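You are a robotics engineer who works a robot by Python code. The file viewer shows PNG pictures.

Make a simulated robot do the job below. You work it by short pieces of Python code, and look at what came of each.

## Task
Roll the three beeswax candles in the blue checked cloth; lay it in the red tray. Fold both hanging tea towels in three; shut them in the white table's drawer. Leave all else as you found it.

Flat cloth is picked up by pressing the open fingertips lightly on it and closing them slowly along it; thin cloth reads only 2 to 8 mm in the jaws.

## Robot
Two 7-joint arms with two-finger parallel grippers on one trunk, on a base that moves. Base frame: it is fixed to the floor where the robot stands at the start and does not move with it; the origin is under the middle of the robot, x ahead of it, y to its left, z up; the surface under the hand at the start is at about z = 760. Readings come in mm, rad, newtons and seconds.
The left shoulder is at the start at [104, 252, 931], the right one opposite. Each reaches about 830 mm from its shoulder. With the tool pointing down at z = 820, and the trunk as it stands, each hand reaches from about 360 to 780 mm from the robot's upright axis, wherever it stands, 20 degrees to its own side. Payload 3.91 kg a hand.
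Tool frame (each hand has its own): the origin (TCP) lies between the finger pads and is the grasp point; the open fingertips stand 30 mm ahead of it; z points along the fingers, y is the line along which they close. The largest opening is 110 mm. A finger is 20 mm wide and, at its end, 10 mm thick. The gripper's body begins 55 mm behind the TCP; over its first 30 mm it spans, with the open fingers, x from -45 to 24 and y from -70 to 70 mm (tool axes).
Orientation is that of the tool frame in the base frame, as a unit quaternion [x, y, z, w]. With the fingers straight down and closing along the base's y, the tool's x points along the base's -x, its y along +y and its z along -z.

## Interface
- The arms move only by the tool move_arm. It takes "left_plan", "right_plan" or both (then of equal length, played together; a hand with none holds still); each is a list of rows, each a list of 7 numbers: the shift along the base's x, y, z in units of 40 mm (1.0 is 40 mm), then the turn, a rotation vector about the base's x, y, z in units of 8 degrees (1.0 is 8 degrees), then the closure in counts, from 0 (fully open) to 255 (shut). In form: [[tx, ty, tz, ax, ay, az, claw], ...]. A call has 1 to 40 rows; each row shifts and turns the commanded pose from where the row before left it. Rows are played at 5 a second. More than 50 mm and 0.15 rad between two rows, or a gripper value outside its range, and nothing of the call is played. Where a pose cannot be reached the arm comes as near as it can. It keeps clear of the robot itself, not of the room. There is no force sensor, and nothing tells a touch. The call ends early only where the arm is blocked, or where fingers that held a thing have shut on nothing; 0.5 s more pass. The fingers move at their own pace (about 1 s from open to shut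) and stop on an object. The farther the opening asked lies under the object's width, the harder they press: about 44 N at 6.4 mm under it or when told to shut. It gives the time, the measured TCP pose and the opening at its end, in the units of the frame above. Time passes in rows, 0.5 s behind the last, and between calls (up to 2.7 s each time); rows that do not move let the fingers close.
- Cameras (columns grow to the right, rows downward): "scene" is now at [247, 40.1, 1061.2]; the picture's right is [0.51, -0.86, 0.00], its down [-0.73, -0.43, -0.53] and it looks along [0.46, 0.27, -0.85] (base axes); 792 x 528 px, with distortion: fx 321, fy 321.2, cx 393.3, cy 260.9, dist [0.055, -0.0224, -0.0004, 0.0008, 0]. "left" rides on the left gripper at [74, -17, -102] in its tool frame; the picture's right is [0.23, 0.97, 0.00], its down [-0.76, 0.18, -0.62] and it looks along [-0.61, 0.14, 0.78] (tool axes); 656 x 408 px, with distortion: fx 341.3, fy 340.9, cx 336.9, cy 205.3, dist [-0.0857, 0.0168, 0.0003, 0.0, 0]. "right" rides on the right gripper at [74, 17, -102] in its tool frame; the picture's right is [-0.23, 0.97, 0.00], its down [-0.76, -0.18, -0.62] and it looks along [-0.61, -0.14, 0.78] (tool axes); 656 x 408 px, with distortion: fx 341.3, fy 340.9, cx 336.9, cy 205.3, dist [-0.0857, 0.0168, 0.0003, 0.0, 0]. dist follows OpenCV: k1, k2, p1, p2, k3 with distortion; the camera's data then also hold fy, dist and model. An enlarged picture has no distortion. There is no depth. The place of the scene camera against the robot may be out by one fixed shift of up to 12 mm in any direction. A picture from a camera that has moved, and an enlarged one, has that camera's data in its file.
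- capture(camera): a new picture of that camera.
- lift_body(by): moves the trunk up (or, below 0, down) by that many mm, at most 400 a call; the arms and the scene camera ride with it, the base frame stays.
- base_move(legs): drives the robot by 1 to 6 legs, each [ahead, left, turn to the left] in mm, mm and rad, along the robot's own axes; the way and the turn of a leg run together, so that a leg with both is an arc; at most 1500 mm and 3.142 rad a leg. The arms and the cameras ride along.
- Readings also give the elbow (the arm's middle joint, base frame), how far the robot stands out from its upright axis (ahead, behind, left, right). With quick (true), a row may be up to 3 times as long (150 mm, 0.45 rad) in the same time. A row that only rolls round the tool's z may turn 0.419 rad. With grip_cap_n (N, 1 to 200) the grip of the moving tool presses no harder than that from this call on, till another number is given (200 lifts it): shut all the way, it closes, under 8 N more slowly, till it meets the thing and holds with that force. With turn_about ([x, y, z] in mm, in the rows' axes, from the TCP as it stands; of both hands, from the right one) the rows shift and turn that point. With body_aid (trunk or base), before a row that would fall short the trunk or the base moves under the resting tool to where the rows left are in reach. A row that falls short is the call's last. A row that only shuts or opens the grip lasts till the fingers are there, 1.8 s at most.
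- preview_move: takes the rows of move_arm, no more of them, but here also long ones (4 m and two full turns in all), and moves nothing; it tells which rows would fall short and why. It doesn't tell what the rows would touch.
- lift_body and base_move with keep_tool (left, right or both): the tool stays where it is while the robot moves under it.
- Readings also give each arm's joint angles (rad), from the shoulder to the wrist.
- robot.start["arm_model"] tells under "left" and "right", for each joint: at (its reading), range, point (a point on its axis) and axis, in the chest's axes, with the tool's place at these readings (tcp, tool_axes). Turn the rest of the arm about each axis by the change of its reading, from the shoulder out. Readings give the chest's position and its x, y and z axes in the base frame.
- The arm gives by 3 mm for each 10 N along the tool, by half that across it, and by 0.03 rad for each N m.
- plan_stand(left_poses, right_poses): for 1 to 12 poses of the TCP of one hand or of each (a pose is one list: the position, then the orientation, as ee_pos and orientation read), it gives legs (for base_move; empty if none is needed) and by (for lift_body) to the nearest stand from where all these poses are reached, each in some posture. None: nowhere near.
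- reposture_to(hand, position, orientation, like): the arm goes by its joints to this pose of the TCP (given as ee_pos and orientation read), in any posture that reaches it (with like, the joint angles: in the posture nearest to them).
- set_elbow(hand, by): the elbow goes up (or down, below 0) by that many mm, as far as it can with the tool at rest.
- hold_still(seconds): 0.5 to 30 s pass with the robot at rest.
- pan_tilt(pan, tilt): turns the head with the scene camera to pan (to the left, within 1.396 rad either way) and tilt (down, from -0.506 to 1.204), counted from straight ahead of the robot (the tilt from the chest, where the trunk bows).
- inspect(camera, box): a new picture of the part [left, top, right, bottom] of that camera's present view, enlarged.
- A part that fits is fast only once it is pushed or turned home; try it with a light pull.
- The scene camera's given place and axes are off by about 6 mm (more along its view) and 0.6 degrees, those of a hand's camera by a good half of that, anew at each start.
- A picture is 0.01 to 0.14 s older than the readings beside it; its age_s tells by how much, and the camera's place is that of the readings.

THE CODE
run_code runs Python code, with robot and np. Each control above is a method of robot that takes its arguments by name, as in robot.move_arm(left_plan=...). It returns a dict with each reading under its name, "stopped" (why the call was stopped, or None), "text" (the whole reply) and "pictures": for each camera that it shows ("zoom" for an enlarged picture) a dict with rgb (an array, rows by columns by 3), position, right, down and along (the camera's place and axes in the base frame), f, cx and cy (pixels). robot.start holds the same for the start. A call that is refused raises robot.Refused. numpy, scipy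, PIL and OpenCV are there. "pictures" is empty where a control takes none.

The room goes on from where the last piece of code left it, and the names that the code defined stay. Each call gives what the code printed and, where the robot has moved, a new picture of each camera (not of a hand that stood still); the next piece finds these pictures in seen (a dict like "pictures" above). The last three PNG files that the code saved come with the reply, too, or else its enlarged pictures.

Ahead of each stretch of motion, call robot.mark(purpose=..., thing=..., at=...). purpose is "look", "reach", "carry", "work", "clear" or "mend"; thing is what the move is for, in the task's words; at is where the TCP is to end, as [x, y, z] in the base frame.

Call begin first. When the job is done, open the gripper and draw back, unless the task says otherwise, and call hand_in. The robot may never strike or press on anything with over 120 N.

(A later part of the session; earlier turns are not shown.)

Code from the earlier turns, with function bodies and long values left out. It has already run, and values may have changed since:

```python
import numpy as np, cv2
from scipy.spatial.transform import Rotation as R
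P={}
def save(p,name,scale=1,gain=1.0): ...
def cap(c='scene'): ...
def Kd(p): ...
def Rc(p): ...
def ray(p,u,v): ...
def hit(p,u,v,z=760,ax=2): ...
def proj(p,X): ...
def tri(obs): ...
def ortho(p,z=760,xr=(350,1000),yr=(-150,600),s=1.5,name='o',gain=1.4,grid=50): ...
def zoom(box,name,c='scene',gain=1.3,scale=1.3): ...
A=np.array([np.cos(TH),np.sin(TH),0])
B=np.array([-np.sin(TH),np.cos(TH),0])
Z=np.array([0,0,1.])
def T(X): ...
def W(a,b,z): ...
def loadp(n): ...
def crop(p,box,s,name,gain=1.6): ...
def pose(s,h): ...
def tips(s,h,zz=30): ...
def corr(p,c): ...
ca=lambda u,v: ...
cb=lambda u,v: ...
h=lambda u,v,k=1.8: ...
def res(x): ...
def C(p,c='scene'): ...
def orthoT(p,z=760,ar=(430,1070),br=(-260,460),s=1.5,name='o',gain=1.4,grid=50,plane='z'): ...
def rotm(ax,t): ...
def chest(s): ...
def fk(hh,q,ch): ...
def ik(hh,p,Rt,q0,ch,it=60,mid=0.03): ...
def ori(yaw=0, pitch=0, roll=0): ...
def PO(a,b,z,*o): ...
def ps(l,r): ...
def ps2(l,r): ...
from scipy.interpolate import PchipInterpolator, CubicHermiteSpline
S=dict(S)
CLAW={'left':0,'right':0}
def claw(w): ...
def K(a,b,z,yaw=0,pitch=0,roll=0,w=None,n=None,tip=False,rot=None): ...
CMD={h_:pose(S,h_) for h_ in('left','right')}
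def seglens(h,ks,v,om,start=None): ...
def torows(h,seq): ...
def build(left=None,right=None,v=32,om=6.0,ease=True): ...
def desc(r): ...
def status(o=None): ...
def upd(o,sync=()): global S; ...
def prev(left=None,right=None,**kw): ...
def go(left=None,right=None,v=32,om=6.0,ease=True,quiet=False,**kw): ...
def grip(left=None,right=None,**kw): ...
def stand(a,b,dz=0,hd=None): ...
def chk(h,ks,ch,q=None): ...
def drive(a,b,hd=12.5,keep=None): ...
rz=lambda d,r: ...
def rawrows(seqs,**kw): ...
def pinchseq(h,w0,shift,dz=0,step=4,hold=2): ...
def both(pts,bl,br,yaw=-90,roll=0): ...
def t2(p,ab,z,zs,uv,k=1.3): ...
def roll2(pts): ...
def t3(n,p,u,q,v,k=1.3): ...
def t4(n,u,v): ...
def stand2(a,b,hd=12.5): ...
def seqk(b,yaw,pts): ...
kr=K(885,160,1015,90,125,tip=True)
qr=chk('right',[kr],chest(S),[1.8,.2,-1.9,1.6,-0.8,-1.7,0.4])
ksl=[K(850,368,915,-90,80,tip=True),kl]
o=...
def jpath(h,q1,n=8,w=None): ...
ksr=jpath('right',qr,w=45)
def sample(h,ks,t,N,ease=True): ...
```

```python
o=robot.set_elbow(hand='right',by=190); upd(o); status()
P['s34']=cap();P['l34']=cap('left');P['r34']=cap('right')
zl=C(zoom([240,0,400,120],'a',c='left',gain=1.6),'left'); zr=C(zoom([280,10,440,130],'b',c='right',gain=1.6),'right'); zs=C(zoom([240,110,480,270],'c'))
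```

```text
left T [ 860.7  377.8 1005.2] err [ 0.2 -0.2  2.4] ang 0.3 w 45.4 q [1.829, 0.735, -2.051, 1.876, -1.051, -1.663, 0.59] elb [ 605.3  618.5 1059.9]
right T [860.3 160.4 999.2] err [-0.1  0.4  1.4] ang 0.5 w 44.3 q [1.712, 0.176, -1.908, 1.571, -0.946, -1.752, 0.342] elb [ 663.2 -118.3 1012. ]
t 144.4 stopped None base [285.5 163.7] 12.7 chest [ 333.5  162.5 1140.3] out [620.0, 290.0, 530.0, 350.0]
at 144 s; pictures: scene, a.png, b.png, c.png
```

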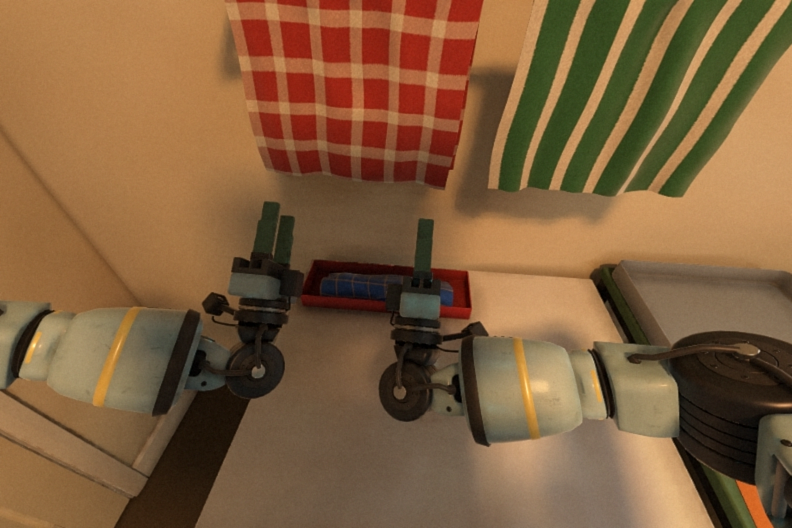

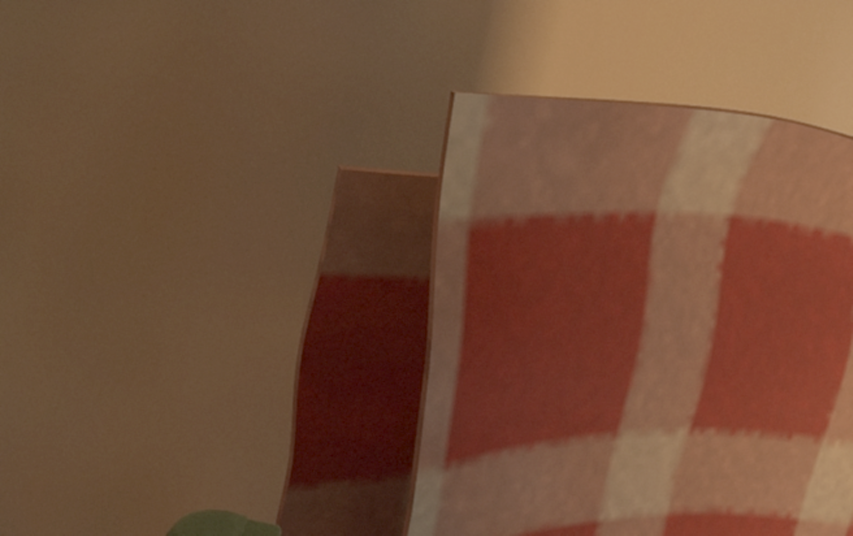

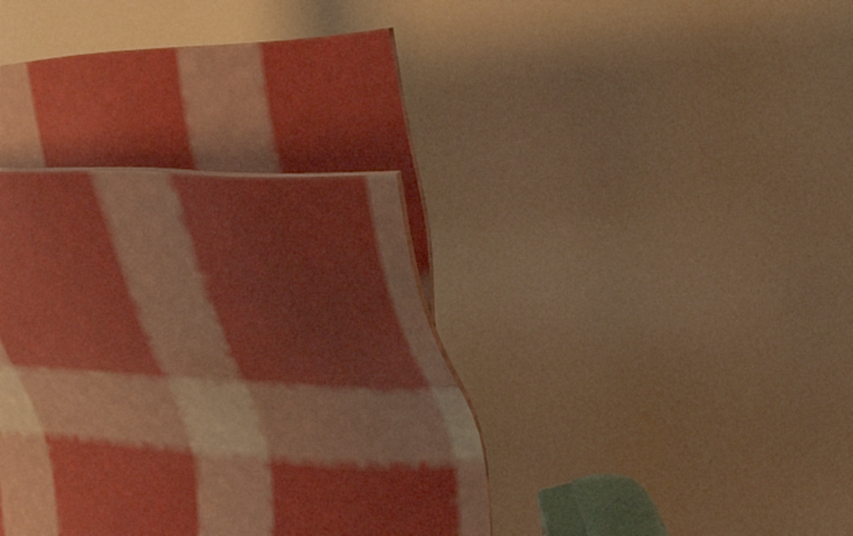

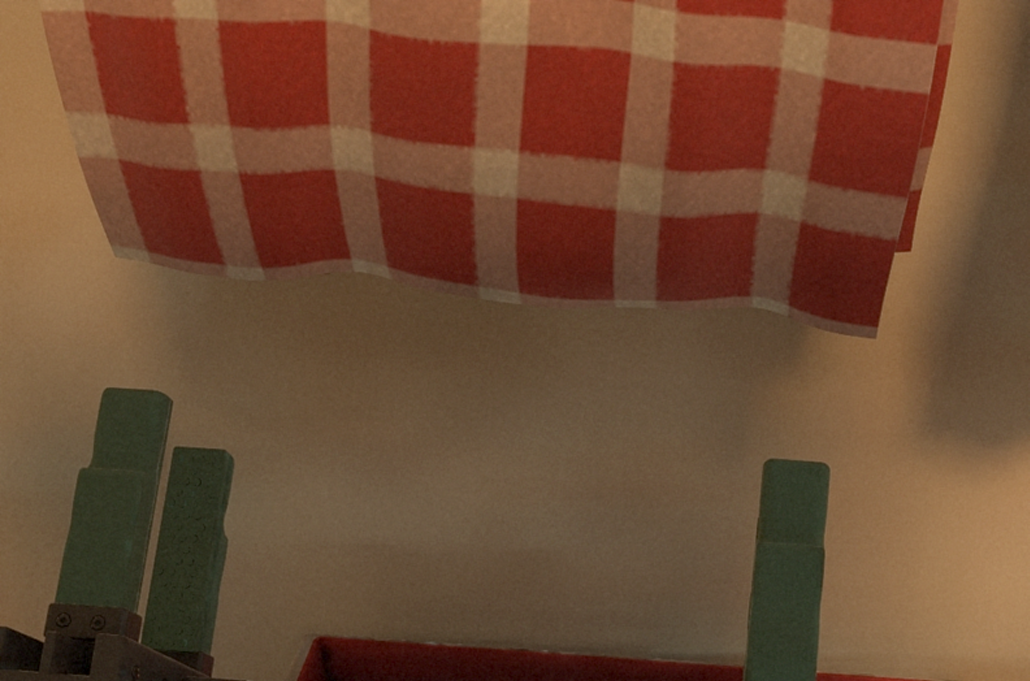

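```python
def tt(n,p,u,q,v,k=1.3):
    X,e=tri([(p,u[0]/k,u[1]/k),(q,v[0]/k,v[1]/k)]); print(n,T(X),e); return X
tt('L front corner',zl,(453,92),zs,(113,257)); tt('L stripe1 edge',zl,(440,218),zs,(148,261)); tt('L stripe2',zl,(415,470),zs,(228,279))
tt('R front corner',zr,(400,171),zs,(876,338)); tt('R back corner',zr,(393,28),zs,(911,251)); tt('R stripe',zr,(460,388),zs,(787,316))
def onplane(p,uv,n,d,k=1.3):
    w=ray(p,uv[0]/k,uv[1]/k); o=np.array(p['position']); return o+w*(d-o@n)/(w@n)
for a in (950,960,970,980): print('L back',T(onplane(zl,(337,167),A,a)),T(onplane(zl,(318,275),A,a)),T(onplane(zl,(287,487),A,a)))
for h in('left','right'): print(h,[ (proj(zs,x)[0]*1.3).round() for x in tips(S,h)])
```

```text
L front corner [ 950.6  414.8 1050.3] [2.1, 0.7]
L stripe1 edge [ 948.6  400.6 1050.6] [1.8, 0.7]
L stripe2 [ 941.7  368.7 1049.3] [4.5, 1.8]
R front corner [ 944.2  133.2 1038.9] [3.1, 1.0]
R back corner [ 974.7  122.8 1057.3] [0.2, 0.1]
R stripe [ 952.   165.  1041.4] [4.4, 1.7]
L back [ 950.   405.4 1035.2] [ 950.   392.5 1034.8] [ 950.   363.5 1034.9]
L back [ 960.   402.8 1041.4] [ 960.   389.1 1041. ] [ 960.   358.3 1041.1]
L back [ 970.   400.1 1047.6] [ 970.   385.6 1047.2] [ 970.   353.1 1047.3]
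L back [ 980.   397.5 1053.9] [ 980.   382.2 1053.4] [ 980.   347.9 1053.5]
left [array([215., 451.]), array([161., 447.]), array([164., 404.]), array([105., 400.])]
right [array([763., 459.]), array([825., 463.]), array([760., 501.]), array([817., 505.])]
at 144 s; pictures: none, as the robot has not moved
```

```python
l=[K(922,384,1047,-90,129,tip=True),K(941,386,1056,-90,130,tip=True),K(941.5,386,1072.5,-90,130,tip=True,n=2)]
r=[K(925,159,1039,90,129,tip=True),K(945,158,1048,90,130,tip=True),K(945.5,158,1064.5,90,130,tip=True,n=2)]
go(l,r,v=16)
zl=C(zoom([200,0,480,200],'a',c='left',gain=1.6),'left'); zr=C(zoom([200,0,480,200],'b',c='right',gain=1.6),'right'); zs=C(zoom([240,110,480,270],'c'))
```

```text
7 rows
left T [ 918.2  386.  1054.3] err [-0.3  0.   1.1] ang 0.4 w 45.4 q [1.906, 0.693, -1.993, 1.695, -1.028, -1.553, 0.686] elb [ 619.1  607.5 1081.1]
right T [ 922.5  158.  1046.9] err [-0.1 -0.   1.7] ang 0.7 w 44.3 q [1.791, 0.145, -1.855, 1.374, -0.929, -1.614, 0.445] elb [ 672.5 -108.2 1038.9]
t 146.1 stopped None base [285.5 163.7] 12.7 chest [ 333.5  162.6 1140.4] out [680.0, 290.0, 520.0, 340.0]
at 147 s; pictures: scene, right, left, a.png, b.png, c.png
```

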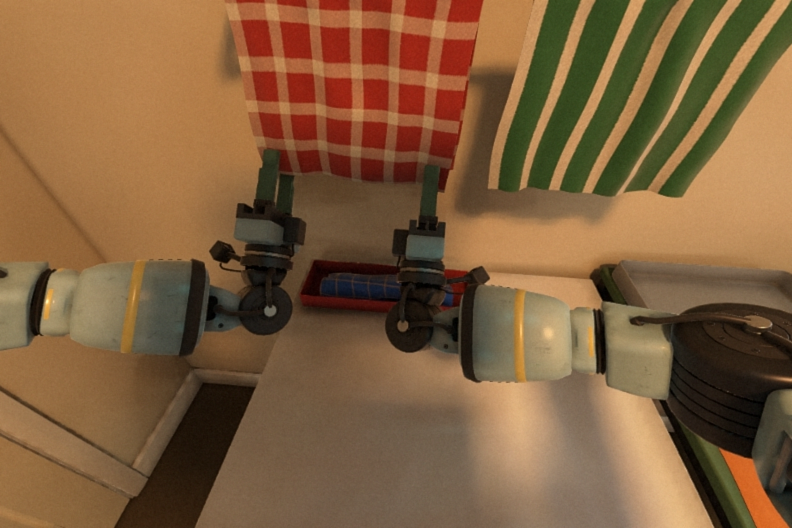

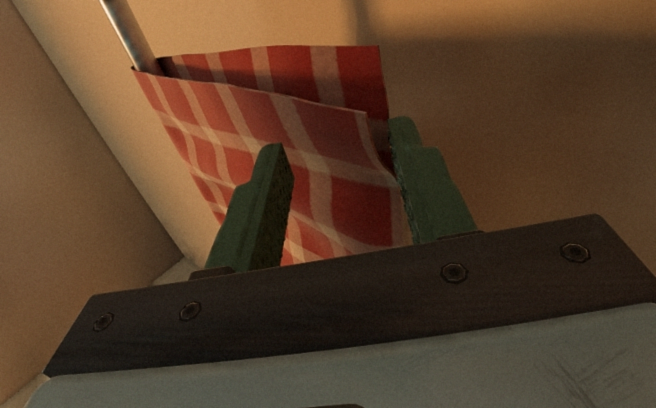

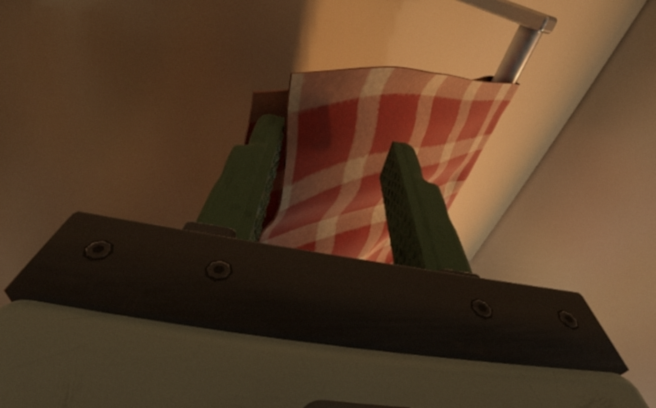

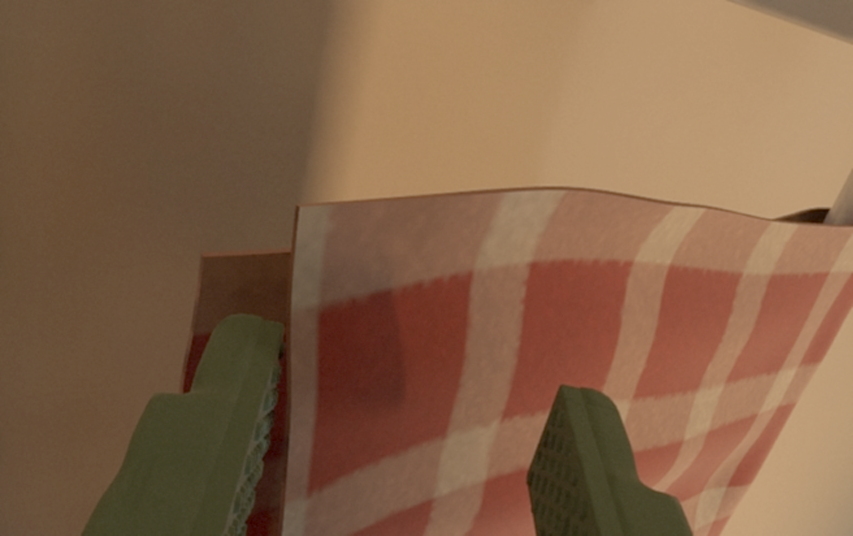

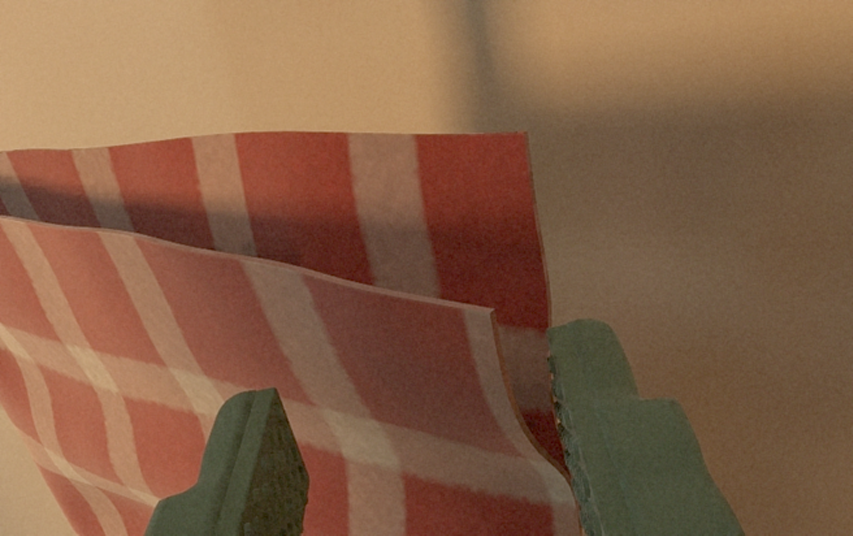

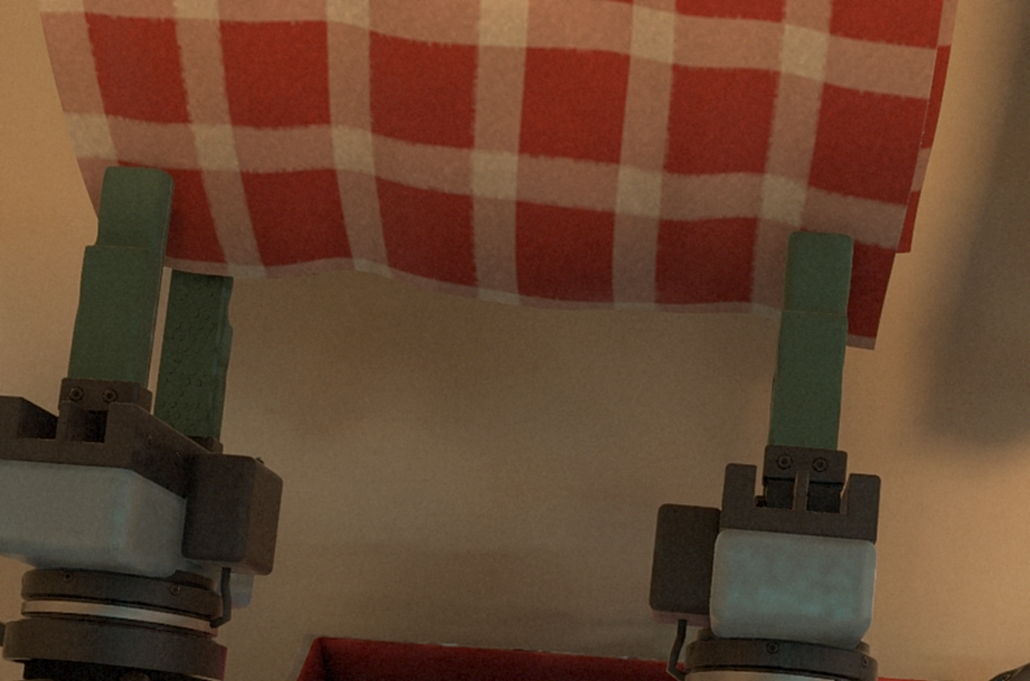

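```python
go([K(941.5,386,1073.5,-90,130,tip=True,w=20,n=3),K(941,386,1073.5,-90,130,tip=True,w=0,n=3)],[K(945,158,1063,90,130,tip=True,w=20,n=3),K(944,158,1063,90,130,tip=True,w=0,n=3)],grip_cap_n=35)
zl=C(zoom([200,0,480,200],'a',c='left',gain=1.6),'left'); zr=C(zoom([200,0,480,200],'b',c='right',gain=1.6),'right'); zs=C(zoom([240,110,480,270],'c'))
```

```text
6 rows
left T [ 918.5  386.3 1055.3] err [0.5 0.3 1.1] ang 0.4 w 1.8 q [1.908, 0.695, -1.991, 1.696, -1.03, -1.552, 0.686] elb [ 618.2  607.6 1081. ]
right T [ 921.3  157.9 1044.7] err [ 0.3 -0.1  1. ] ang 0.6 w 1.8 q [1.785, 0.147, -1.857, 1.375, -0.934, -1.614, 0.443] elb [ 672.5 -108.1 1037.1]
t 148.8 stopped None base [285.5 163.7] 12.7 chest [ 333.5  162.5 1140.4] out [660.0, 290.0, 520.0, 340.0]
at 149 s; pictures: scene, right, left, a.png, b.png, c.png
```

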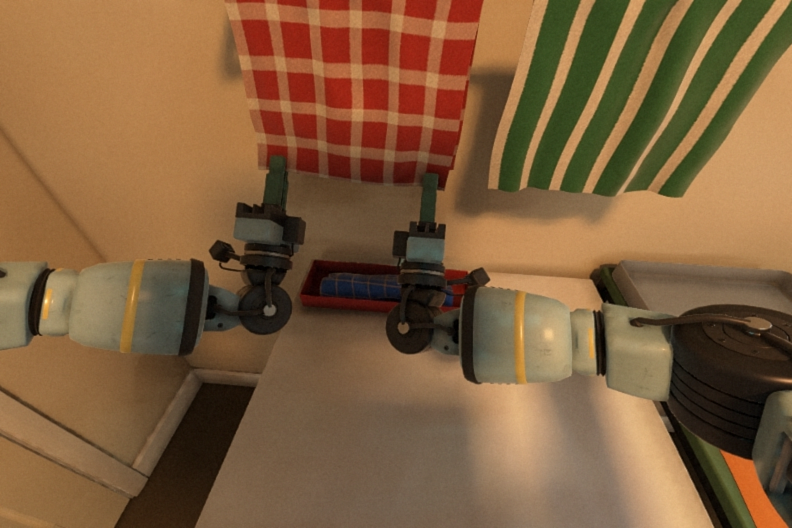

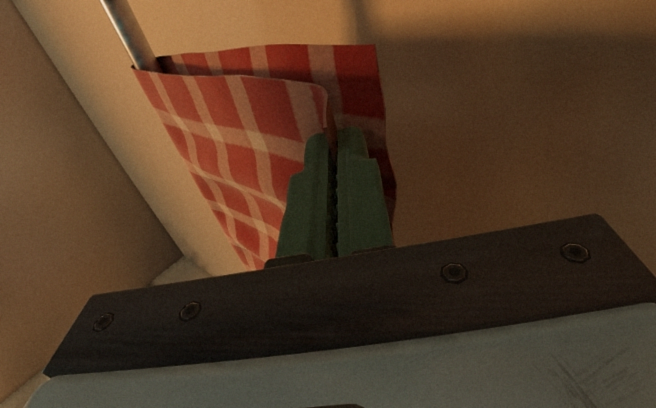

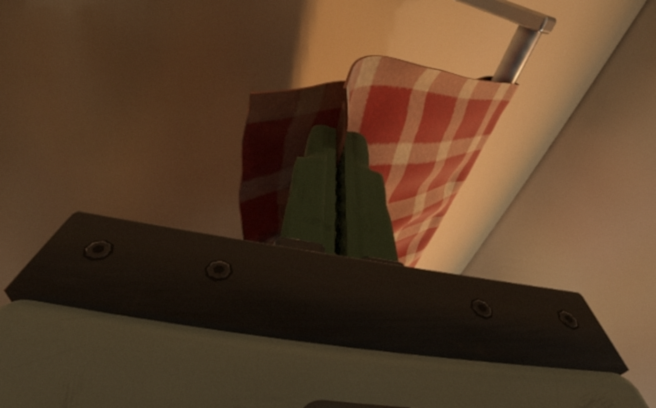

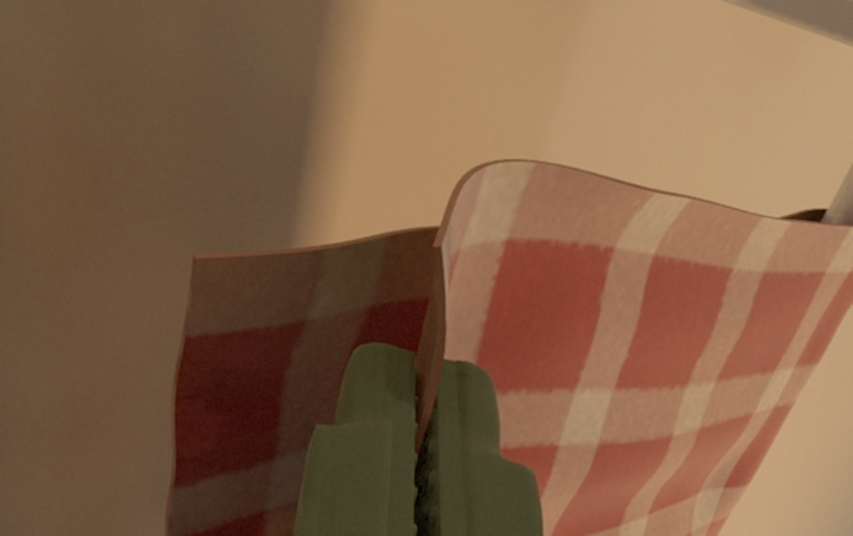

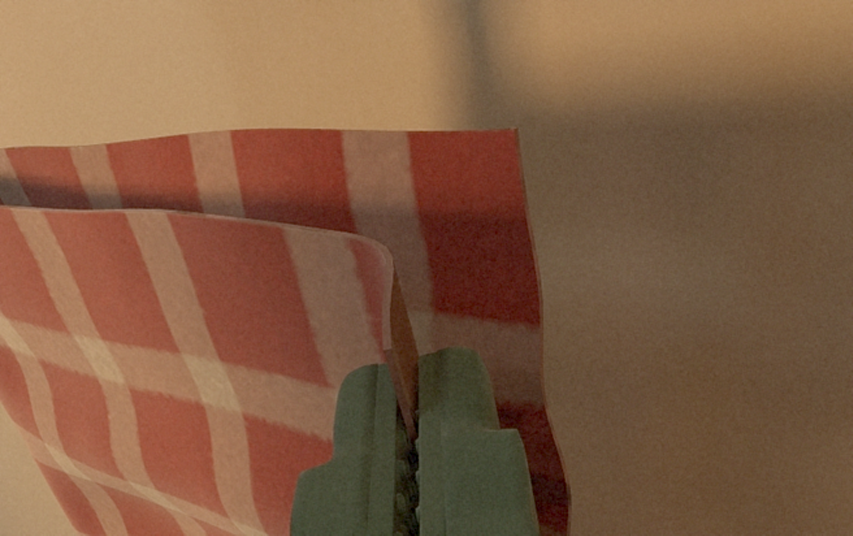

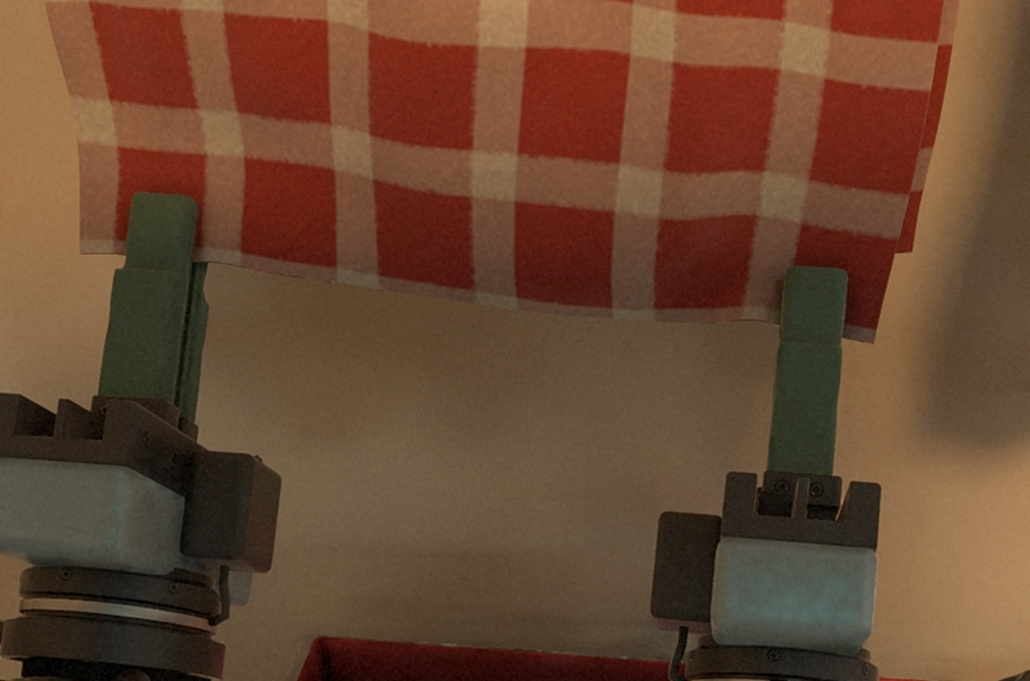

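```python
def hands(pts,bl,br,ol=(0,0),orr=(0,0)):
    l=[K(p[0]+ol[0],bl,p[1]+ol[1],-90,p[2],tip=True,**(p[3] if len(p)>3 else {})) for p in pts]
    r=[K(p[0]+orr[0],br,p[1]+orr[1],90,p[2],tip=True,**(p[3] if len(p)>3 else {})) for p in pts]
    return l,r
l,r=hands([(560,1135,85),(517,1130,50),(445,1058,40),(600,920,40),(465,775,60)],372,145)
chk('left',l,stand2(-30,164)); chk('right',r,stand2(-30,164))
robot.mark(purpose='carry',thing='red tea towel off the rail',at=list(W(540,145,1135)))
l=[K(912,380,1095,-90,114,tip=True),K(880,373,1135,-90,92,tip=True)]
r=[K(914,152,1090,90,114,tip=True),K(882,146,1135,90,92,tip=True)]
prev(l,r); go(l,r,v=22)
drive(-30,164)
P['s35']=cap(); save(P['s35'],'a',1.5,1.3)
```

```text
left [ 530.1  372.  1137.6] e 0.0 0.00 [ 2.3   0.94 -1.76  2.33  0.19 -1.37  0.07] elb [ 251.1  666.3 1178.3]
left [ 494.   372.  1149.3] e 0.0 0.00 [ 2.49  0.91 -1.59  2.2   1.14 -1.44 -0.25] elb [ 242.9  658.7 1227.7]
left [ 425.7  372.  1081. ] e 0.0 0.00 [ 2.41  0.97 -1.59  2.41  1.23 -1.51 -0.12] elb [ 235.7  672.3 1205.3]
left [580.7 372.  943. ] e 0.0 0.00 [ 2.08  0.78 -1.74  1.88  0.88 -1.16 -0.28] elb [ 293.3  628.7 1133.7]
left [439. 372. 790.] e 0.1 0.00 [ 1.57  0.87 -1.95  2.2  -0.24 -1.36  0.3 ] elb [ 241.1  651.4 1012. ]
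right [ 530.1  145.  1137.6] e 0.0 0.00 [ 1.95  0.3  -1.4   2.05  0.04 -1.75 -0.16] elb [ 362.2 -158.6 1102.4]
right [ 494.   145.  1149.3] e 0.1 0.00 [ 2.03  0.21 -1.1   1.93  0.76 -1.98 -0.25] elb [ 367.9 -131.6 1135.5]
right [ 425.7  145.  1081. ] e 0.1 0.00 [ 2.06  0.25 -1.26  2.11  1.02 -1.97  0.06] elb [ 365.7 -145.2 1141.4]
right [580.7 145.  943. ] e 0.0 0.00 [ 1.88  0.27 -1.48  1.62  0.73 -1.47 -0.21] elb [ 361.2 -147.7 1076.7]
right [439. 145. 790.] e 0.1 0.00 [ 1.55  0.27 -1.88  1.93 -0.06 -1.67  0.29] elb [ 319.9 -150.2  963.5]
7 rows: every row is in reach
7 rows
left T [ 850.1  373.  1135.2] err [0.1 0.  1.2] ang 0.3 w 1.8 q [2.258, 0.929, -1.819, 2.316, -0.03, -1.375, 0.155] elb [ 569.3  664.5 1169.9]
right T [ 851.8  146.3 1136.1] err [-0.3  0.3  2.1] ang 0.4 w 1.8 q [1.95, 0.305, -1.477, 2.028, -0.103, -1.723, -0.105] elb [ 677.6 -159.3 1102. ]
t 151.0 stopped None base [285.5 163.7] 12.7 chest [ 333.6  162.6 1140. ] out [600.0, 290.0, 570.0, 380.0]
left T [ 536.9  372.8 1135.7] err [-313.1   -0.2    1.7] ang 0.4 w 1.8 q [2.258, 0.929, -1.82, 2.314, -0.031, -1.375, 0.157] elb [ 256.   664.2 1170.1]
right T [ 538.4  145.7 1136.3] err [-313.6   -0.3    2.3] ang 0.4 w 1.8 q [1.948, 0.304, -1.477, 2.028, -0.103, -1.723, -0.103] elb [ 365.2 -159.7 1101.1]
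t 153.5 stopped None base [-28.8 162.4] 12.8 chest [  20.1  162.2 1140. ] out [600.0, 290.0, 570.0, 380.0]
at 154 s; pictures: scene, right, left, a.png
```

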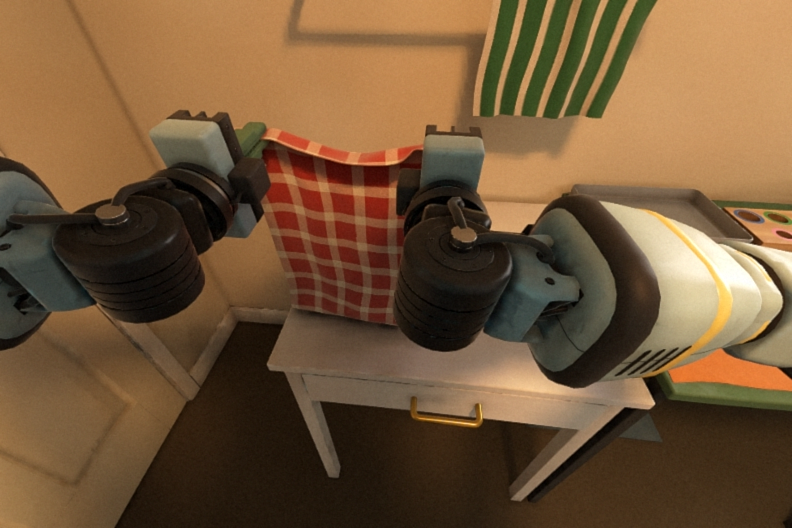

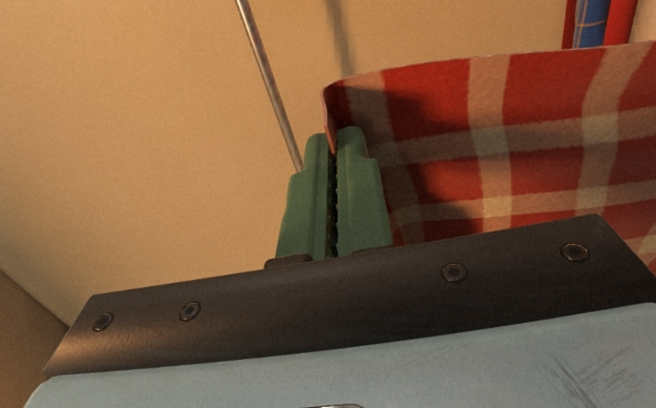

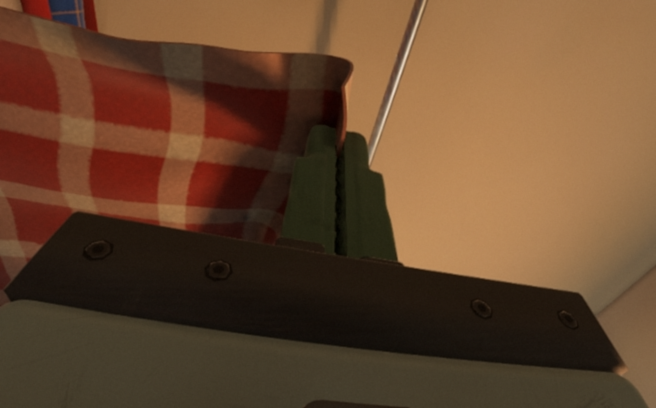

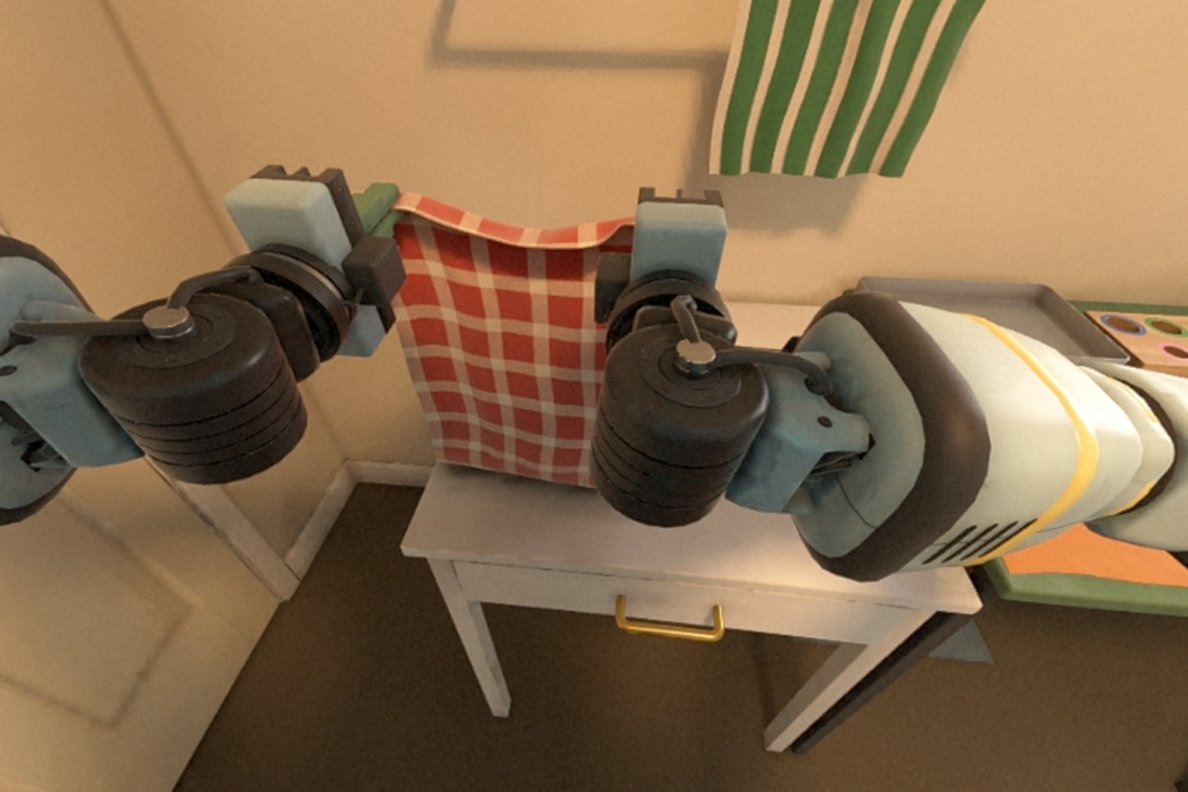

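```python
zs=C(zoom([240,110,480,340],'a'))
orthoT(zs,z=590,ar=(740,1160),br=(100,440),s=2.5,plane='a',name='b',grid=20)
orthoT(zs,z=761,ar=(440,760),br=(100,440),s=2.5,name='c',grid=20);
```

```text
at 155 s; pictures: a.png, b.png, c.png
```

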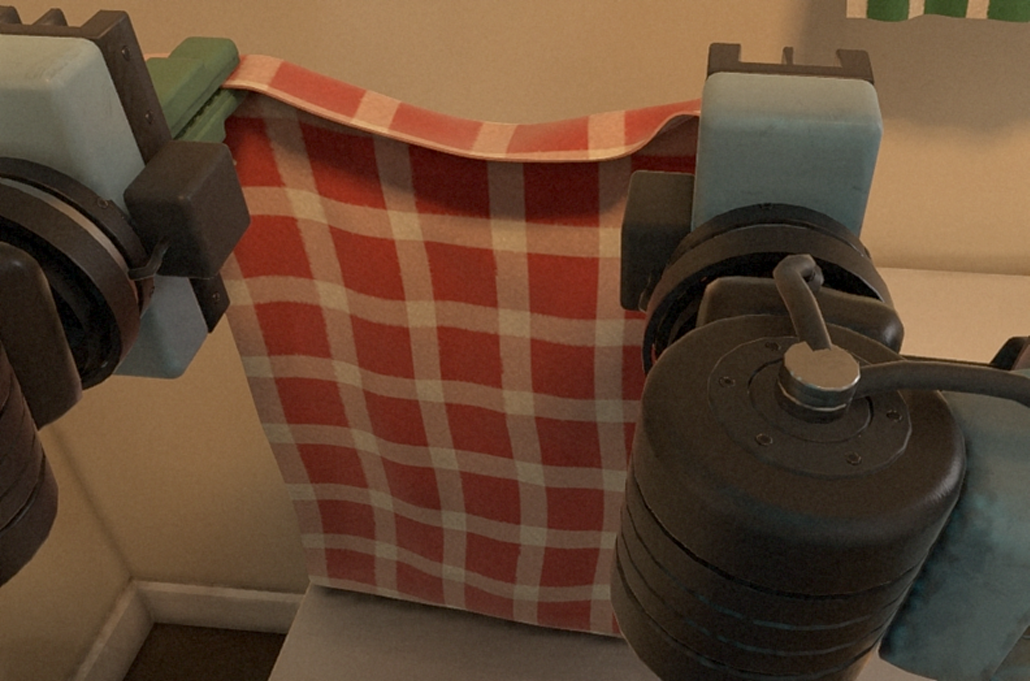

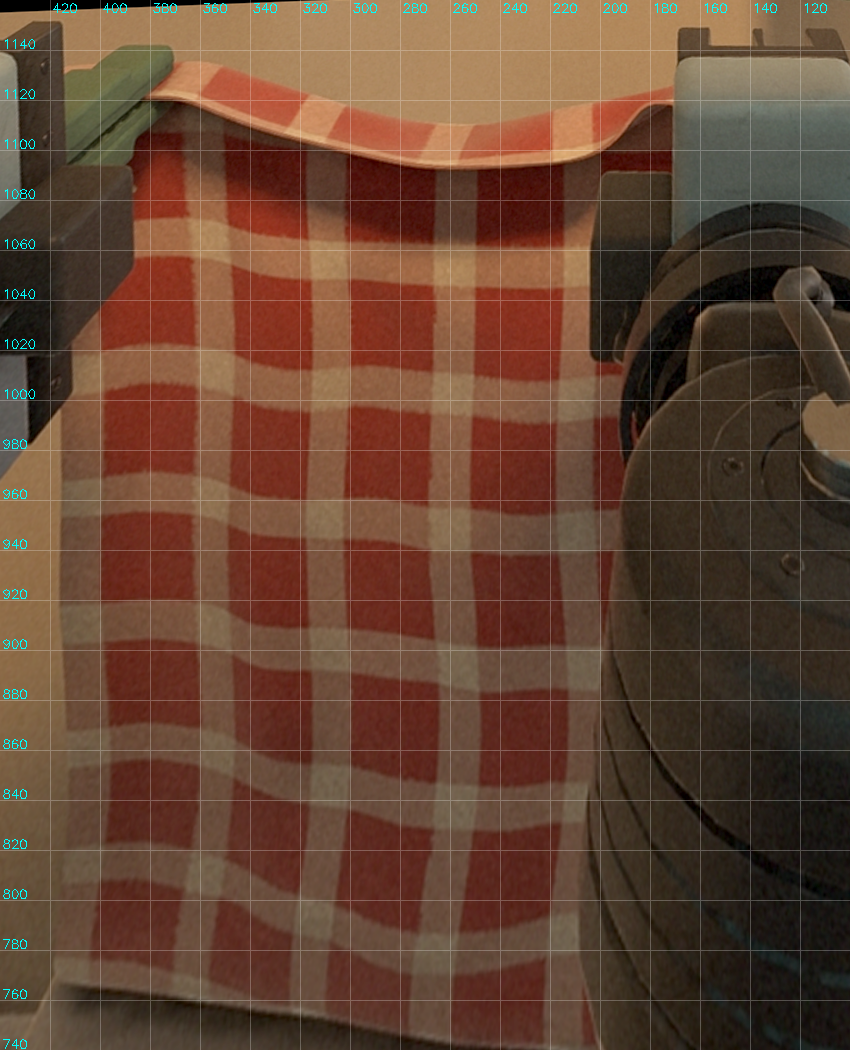

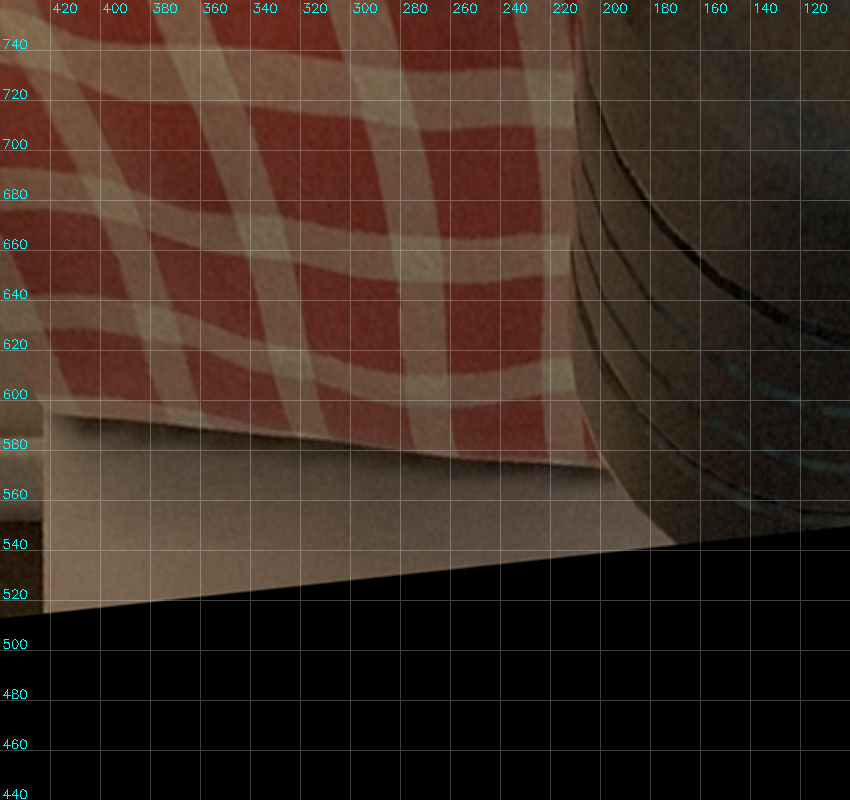

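```python
drive(-105,147)
robot.mark(purpose='work',thing='fold the red tea towel in three: lay the first third',at=list(W(420,130,1080)))
l,r=hands([(466,1132,62),(452,1095,52),(446,1066,48)],360,128)
prev(l,r); go(l,r,v=16,om=5)
P['s36']=cap();P['l36']=cap('left');P['r36']=cap('right')
zs=C(zoom([240,130,480,380],'a'))
save(P['l36'],'b',1.5,1.4);save(P['r36'],'c',1.5,1.4)
```

```text
left T [ 461.8  355.6 1135.9] err [-75.1 -17.3   0.2] ang 0.2 w 1.8 q [2.258, 0.929, -1.82, 2.316, -0.031, -1.375, 0.157] elb [ 182.5  647.7 1170.3]
right T [ 462.3  128.4 1136.5] err [-76.1 -17.3   0.2] ang 0.2 w 1.8 q [1.948, 0.304, -1.477, 2.028, -0.103, -1.723, -0.103] elb [ 287.7 -176.6 1101.1]
t 156.6 stopped None base [-101.6  147. ] 12.6 chest [ -55.8  146.9 1139.8] out [590.0, 290.0, 570.0, 380.0]
8 rows: every row is in reach
10 rows
left T [ 424.4  360.1 1084.8] err [ 0.7  0.1 -1.3] ang 0.3 w 1.8 q [2.431, 0.932, -1.721, 2.243, 1.03, -1.351, -0.176] elb [ 171.4  648.4 1209.1]
right T [ 424.5  128.2 1085.6] err [ 0.8  0.2 -0.5] ang 0.2 w 1.8 q [2.053, 0.286, -1.319, 1.969, 0.808, -1.817, -0.096] elb [ 289.9 -170.9 1139. ]
t 159.2 stopped None base [-101.8  146.9] 12.6 chest [ -54.8  147.2 1139.3] out [560.0, 290.0, 570.0, 380.0]
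at 160 s; pictures: scene, right, left, a.png, b.png, c.png
```

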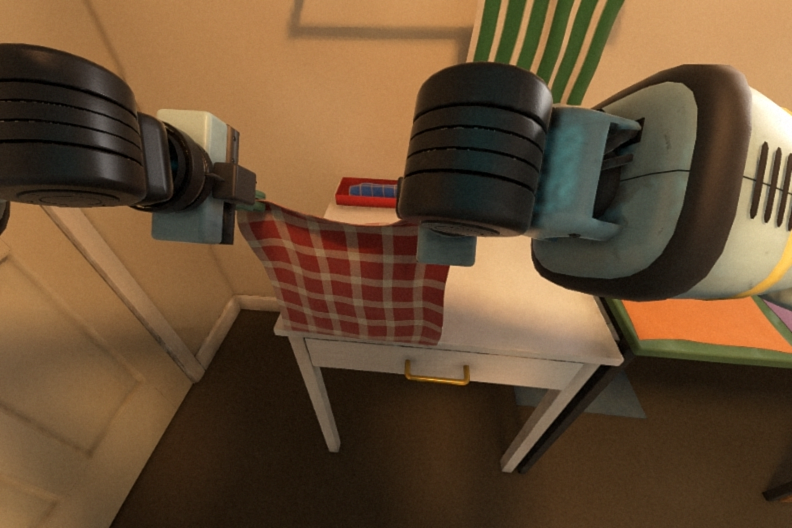

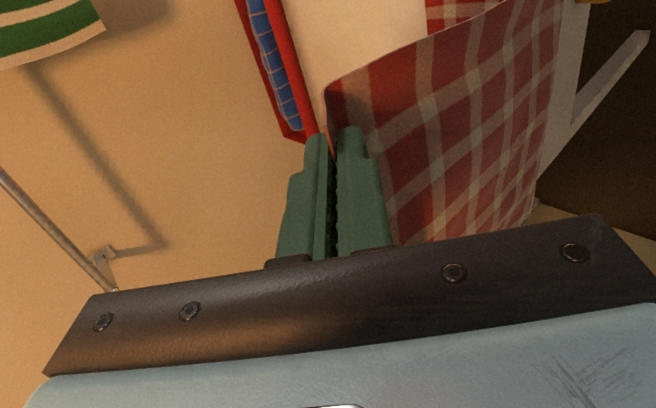

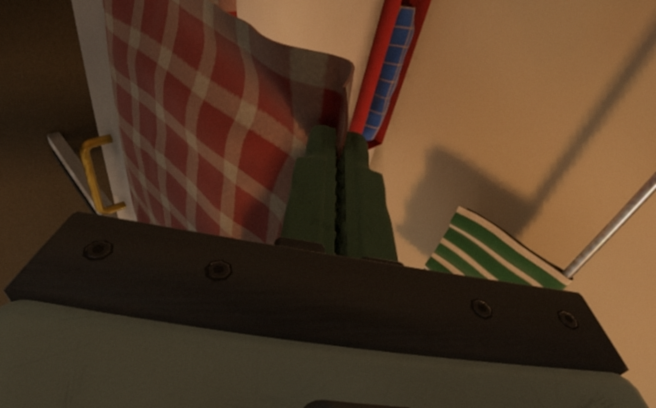

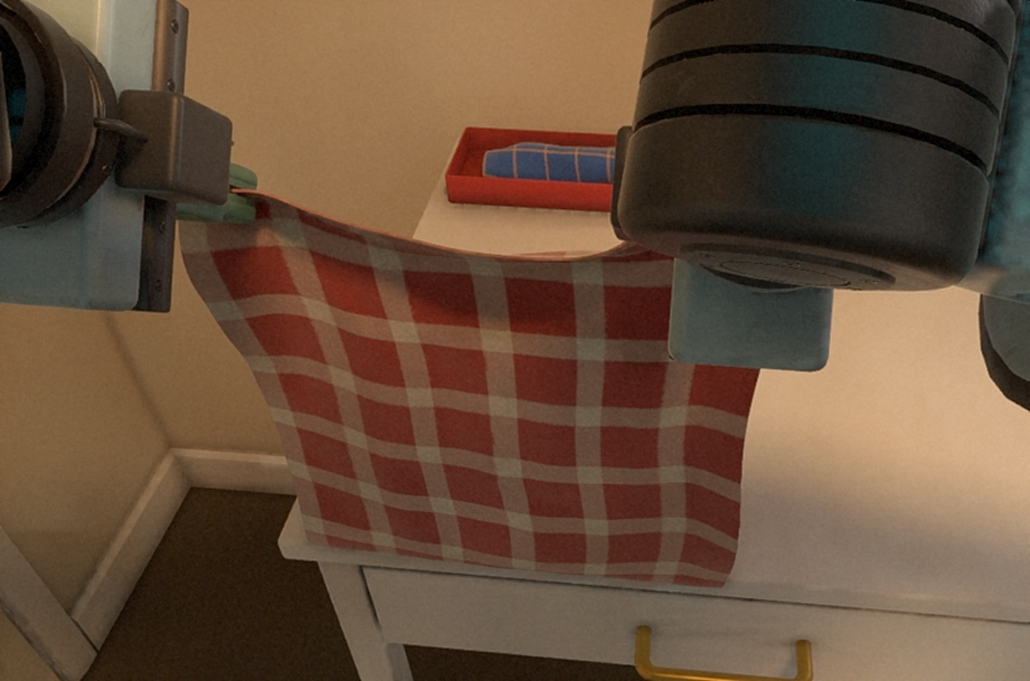

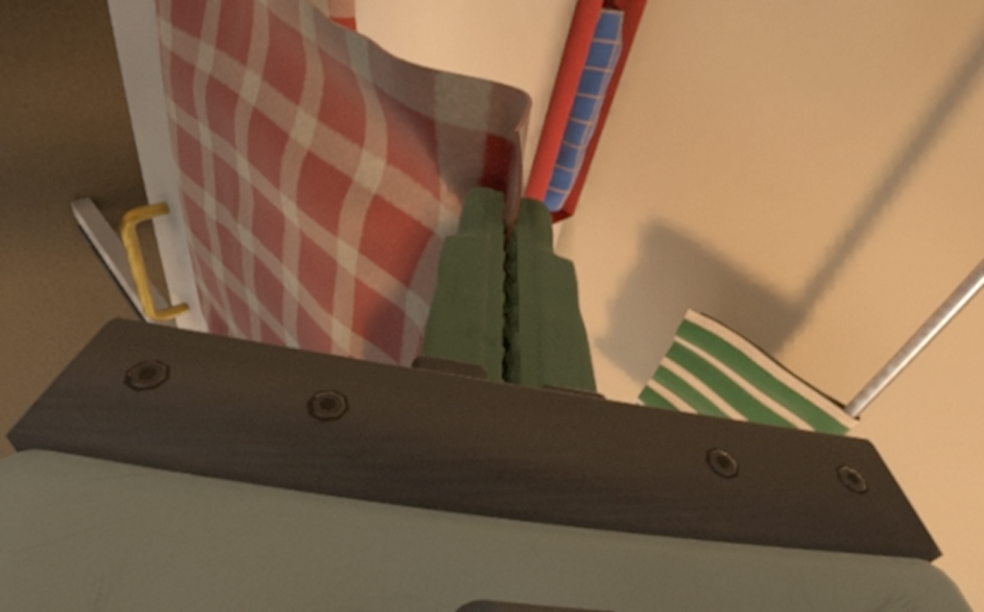

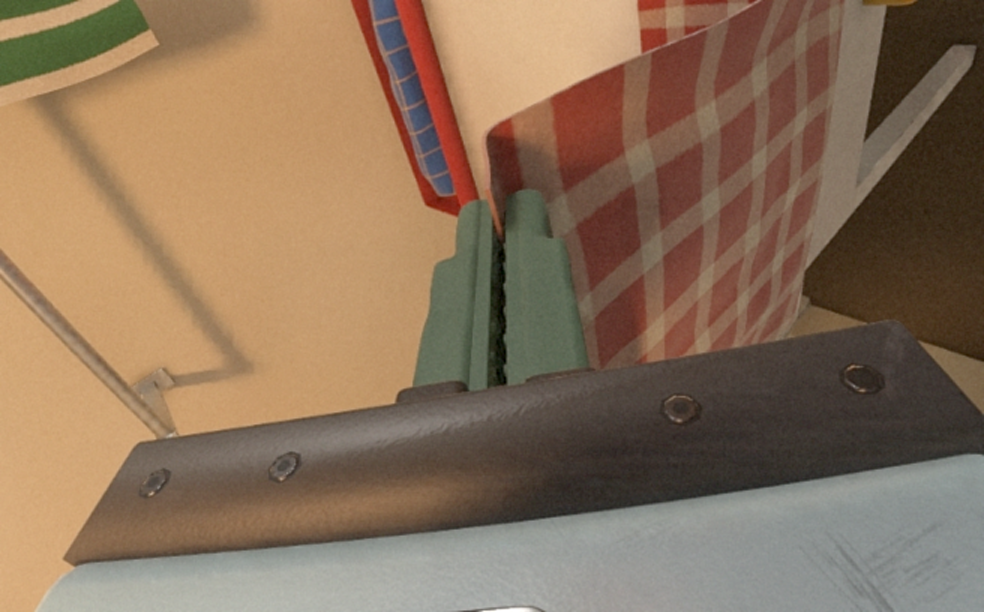

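```python
orthoT(C(P['l36'],'left'),z=760,ar=(420,720),br=(240,440),s=2.5,name='a',grid=20,gain=1.6)
orthoT(C(P['r36'],'right'),z=760,ar=(420,720),br=(60,260),s=2.5,name='b',grid=20,gain=1.6)
orthoT(zs,z=458,ar=(720,1100),br=(60,440),s=2.5,plane='a',name='c',grid=20,gain=1.6);
```

```text
at 160 s; pictures: a.png, b.png, c.png
```

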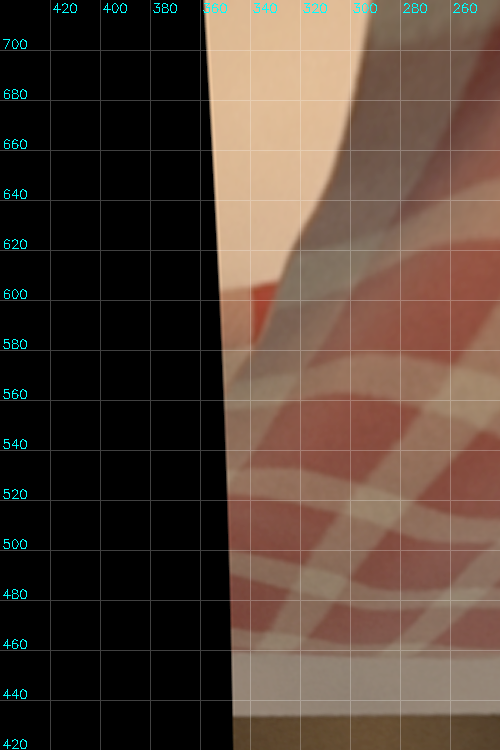

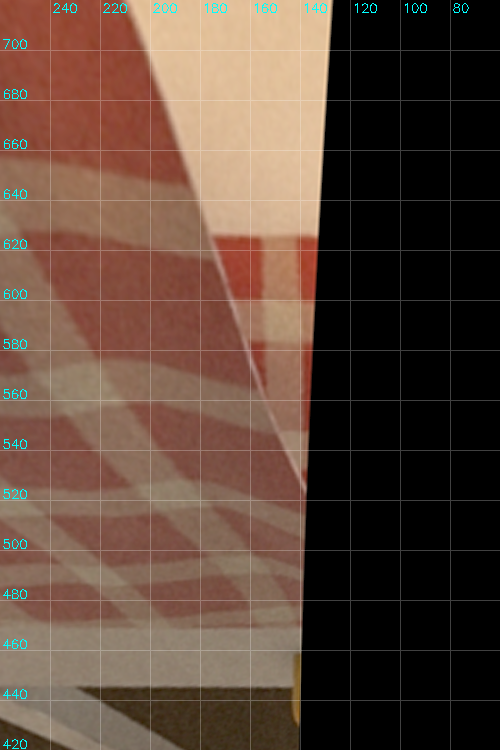

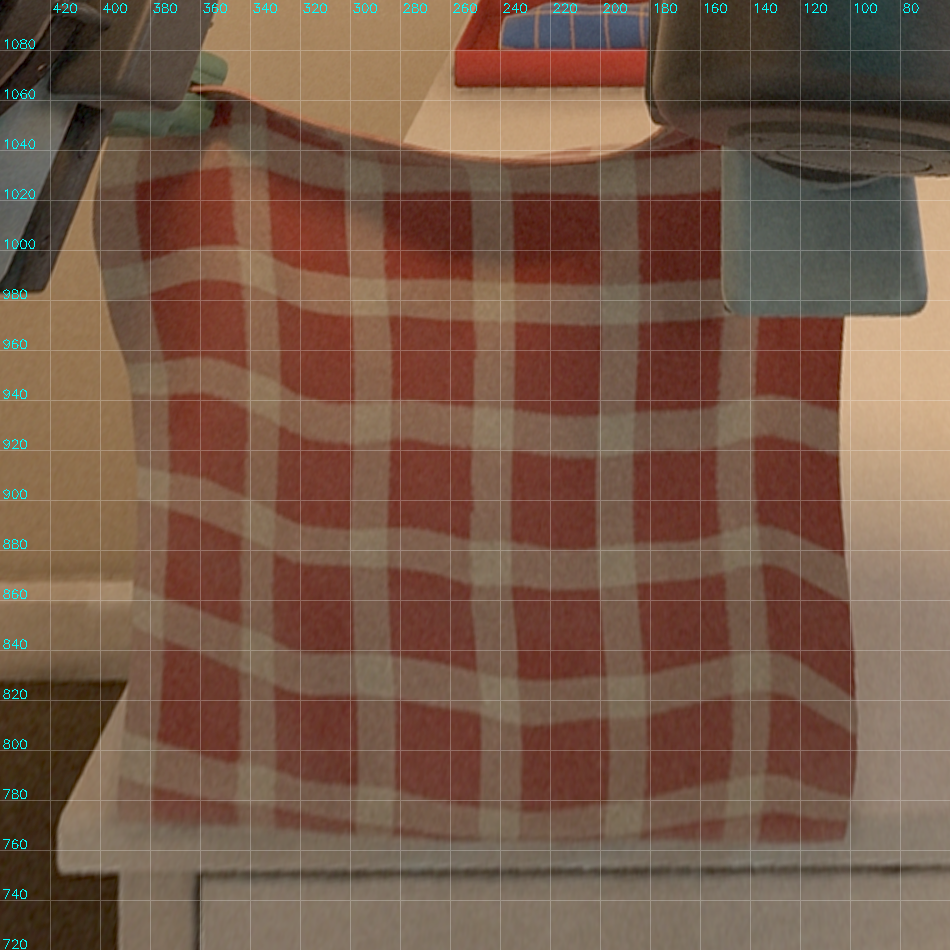

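```python
l,r=hands([(442,1105,54),(443,1133,58),(438,1100,52),(436,1066,48)],360.5,127.5)
go(l,r,v=18,om=5)
P['s37']=cap();P['l37']=cap('left');P['r37']=cap('right')
orthoT(C(P['l37'],'left'),z=760,ar=(420,720),br=(240,440),s=2.5,name='a',grid=20,gain=1.6)
orthoT(C(P['r37'],'right'),z=760,ar=(420,720),br=(60,260),s=2.5,name='b',grid=20,gain=1.6)
zs=C(robot.inspect(camera='scene',box=[240,130,480,380])['pictures']['zoom'])
orthoT(zs,z=446,ar=(720,1100),br=(60,440),s=2.5,plane='a',name='c',grid=20,gain=1.6);
```

```text
8 rows
left T [ 414.6  359.8 1085.3] err [ 0.9 -0.7 -0.8] ang 0.1 w 1.8 q [2.435, 0.939, -1.717, 2.278, 1.028, -1.374, -0.155] elb [ 168.7  650.  1209.9]
right T [ 415.1  127.2 1085.4] err [ 1.4 -0.3 -0.7] ang 0.1 w 1.8 q [2.155, 0.311, -1.422, 2.0, 0.894, -1.752, 0.003] elb [ 286.3 -178.4 1169.8]
t 162.3 stopped None base [-101.8  146.9] 12.6 chest [ -55.  147. 1140.] out [550.0, 290.0, 570.0, 380.0]
at 163 s; pictures: scene, right, left, a.png, b.png, c.png
```

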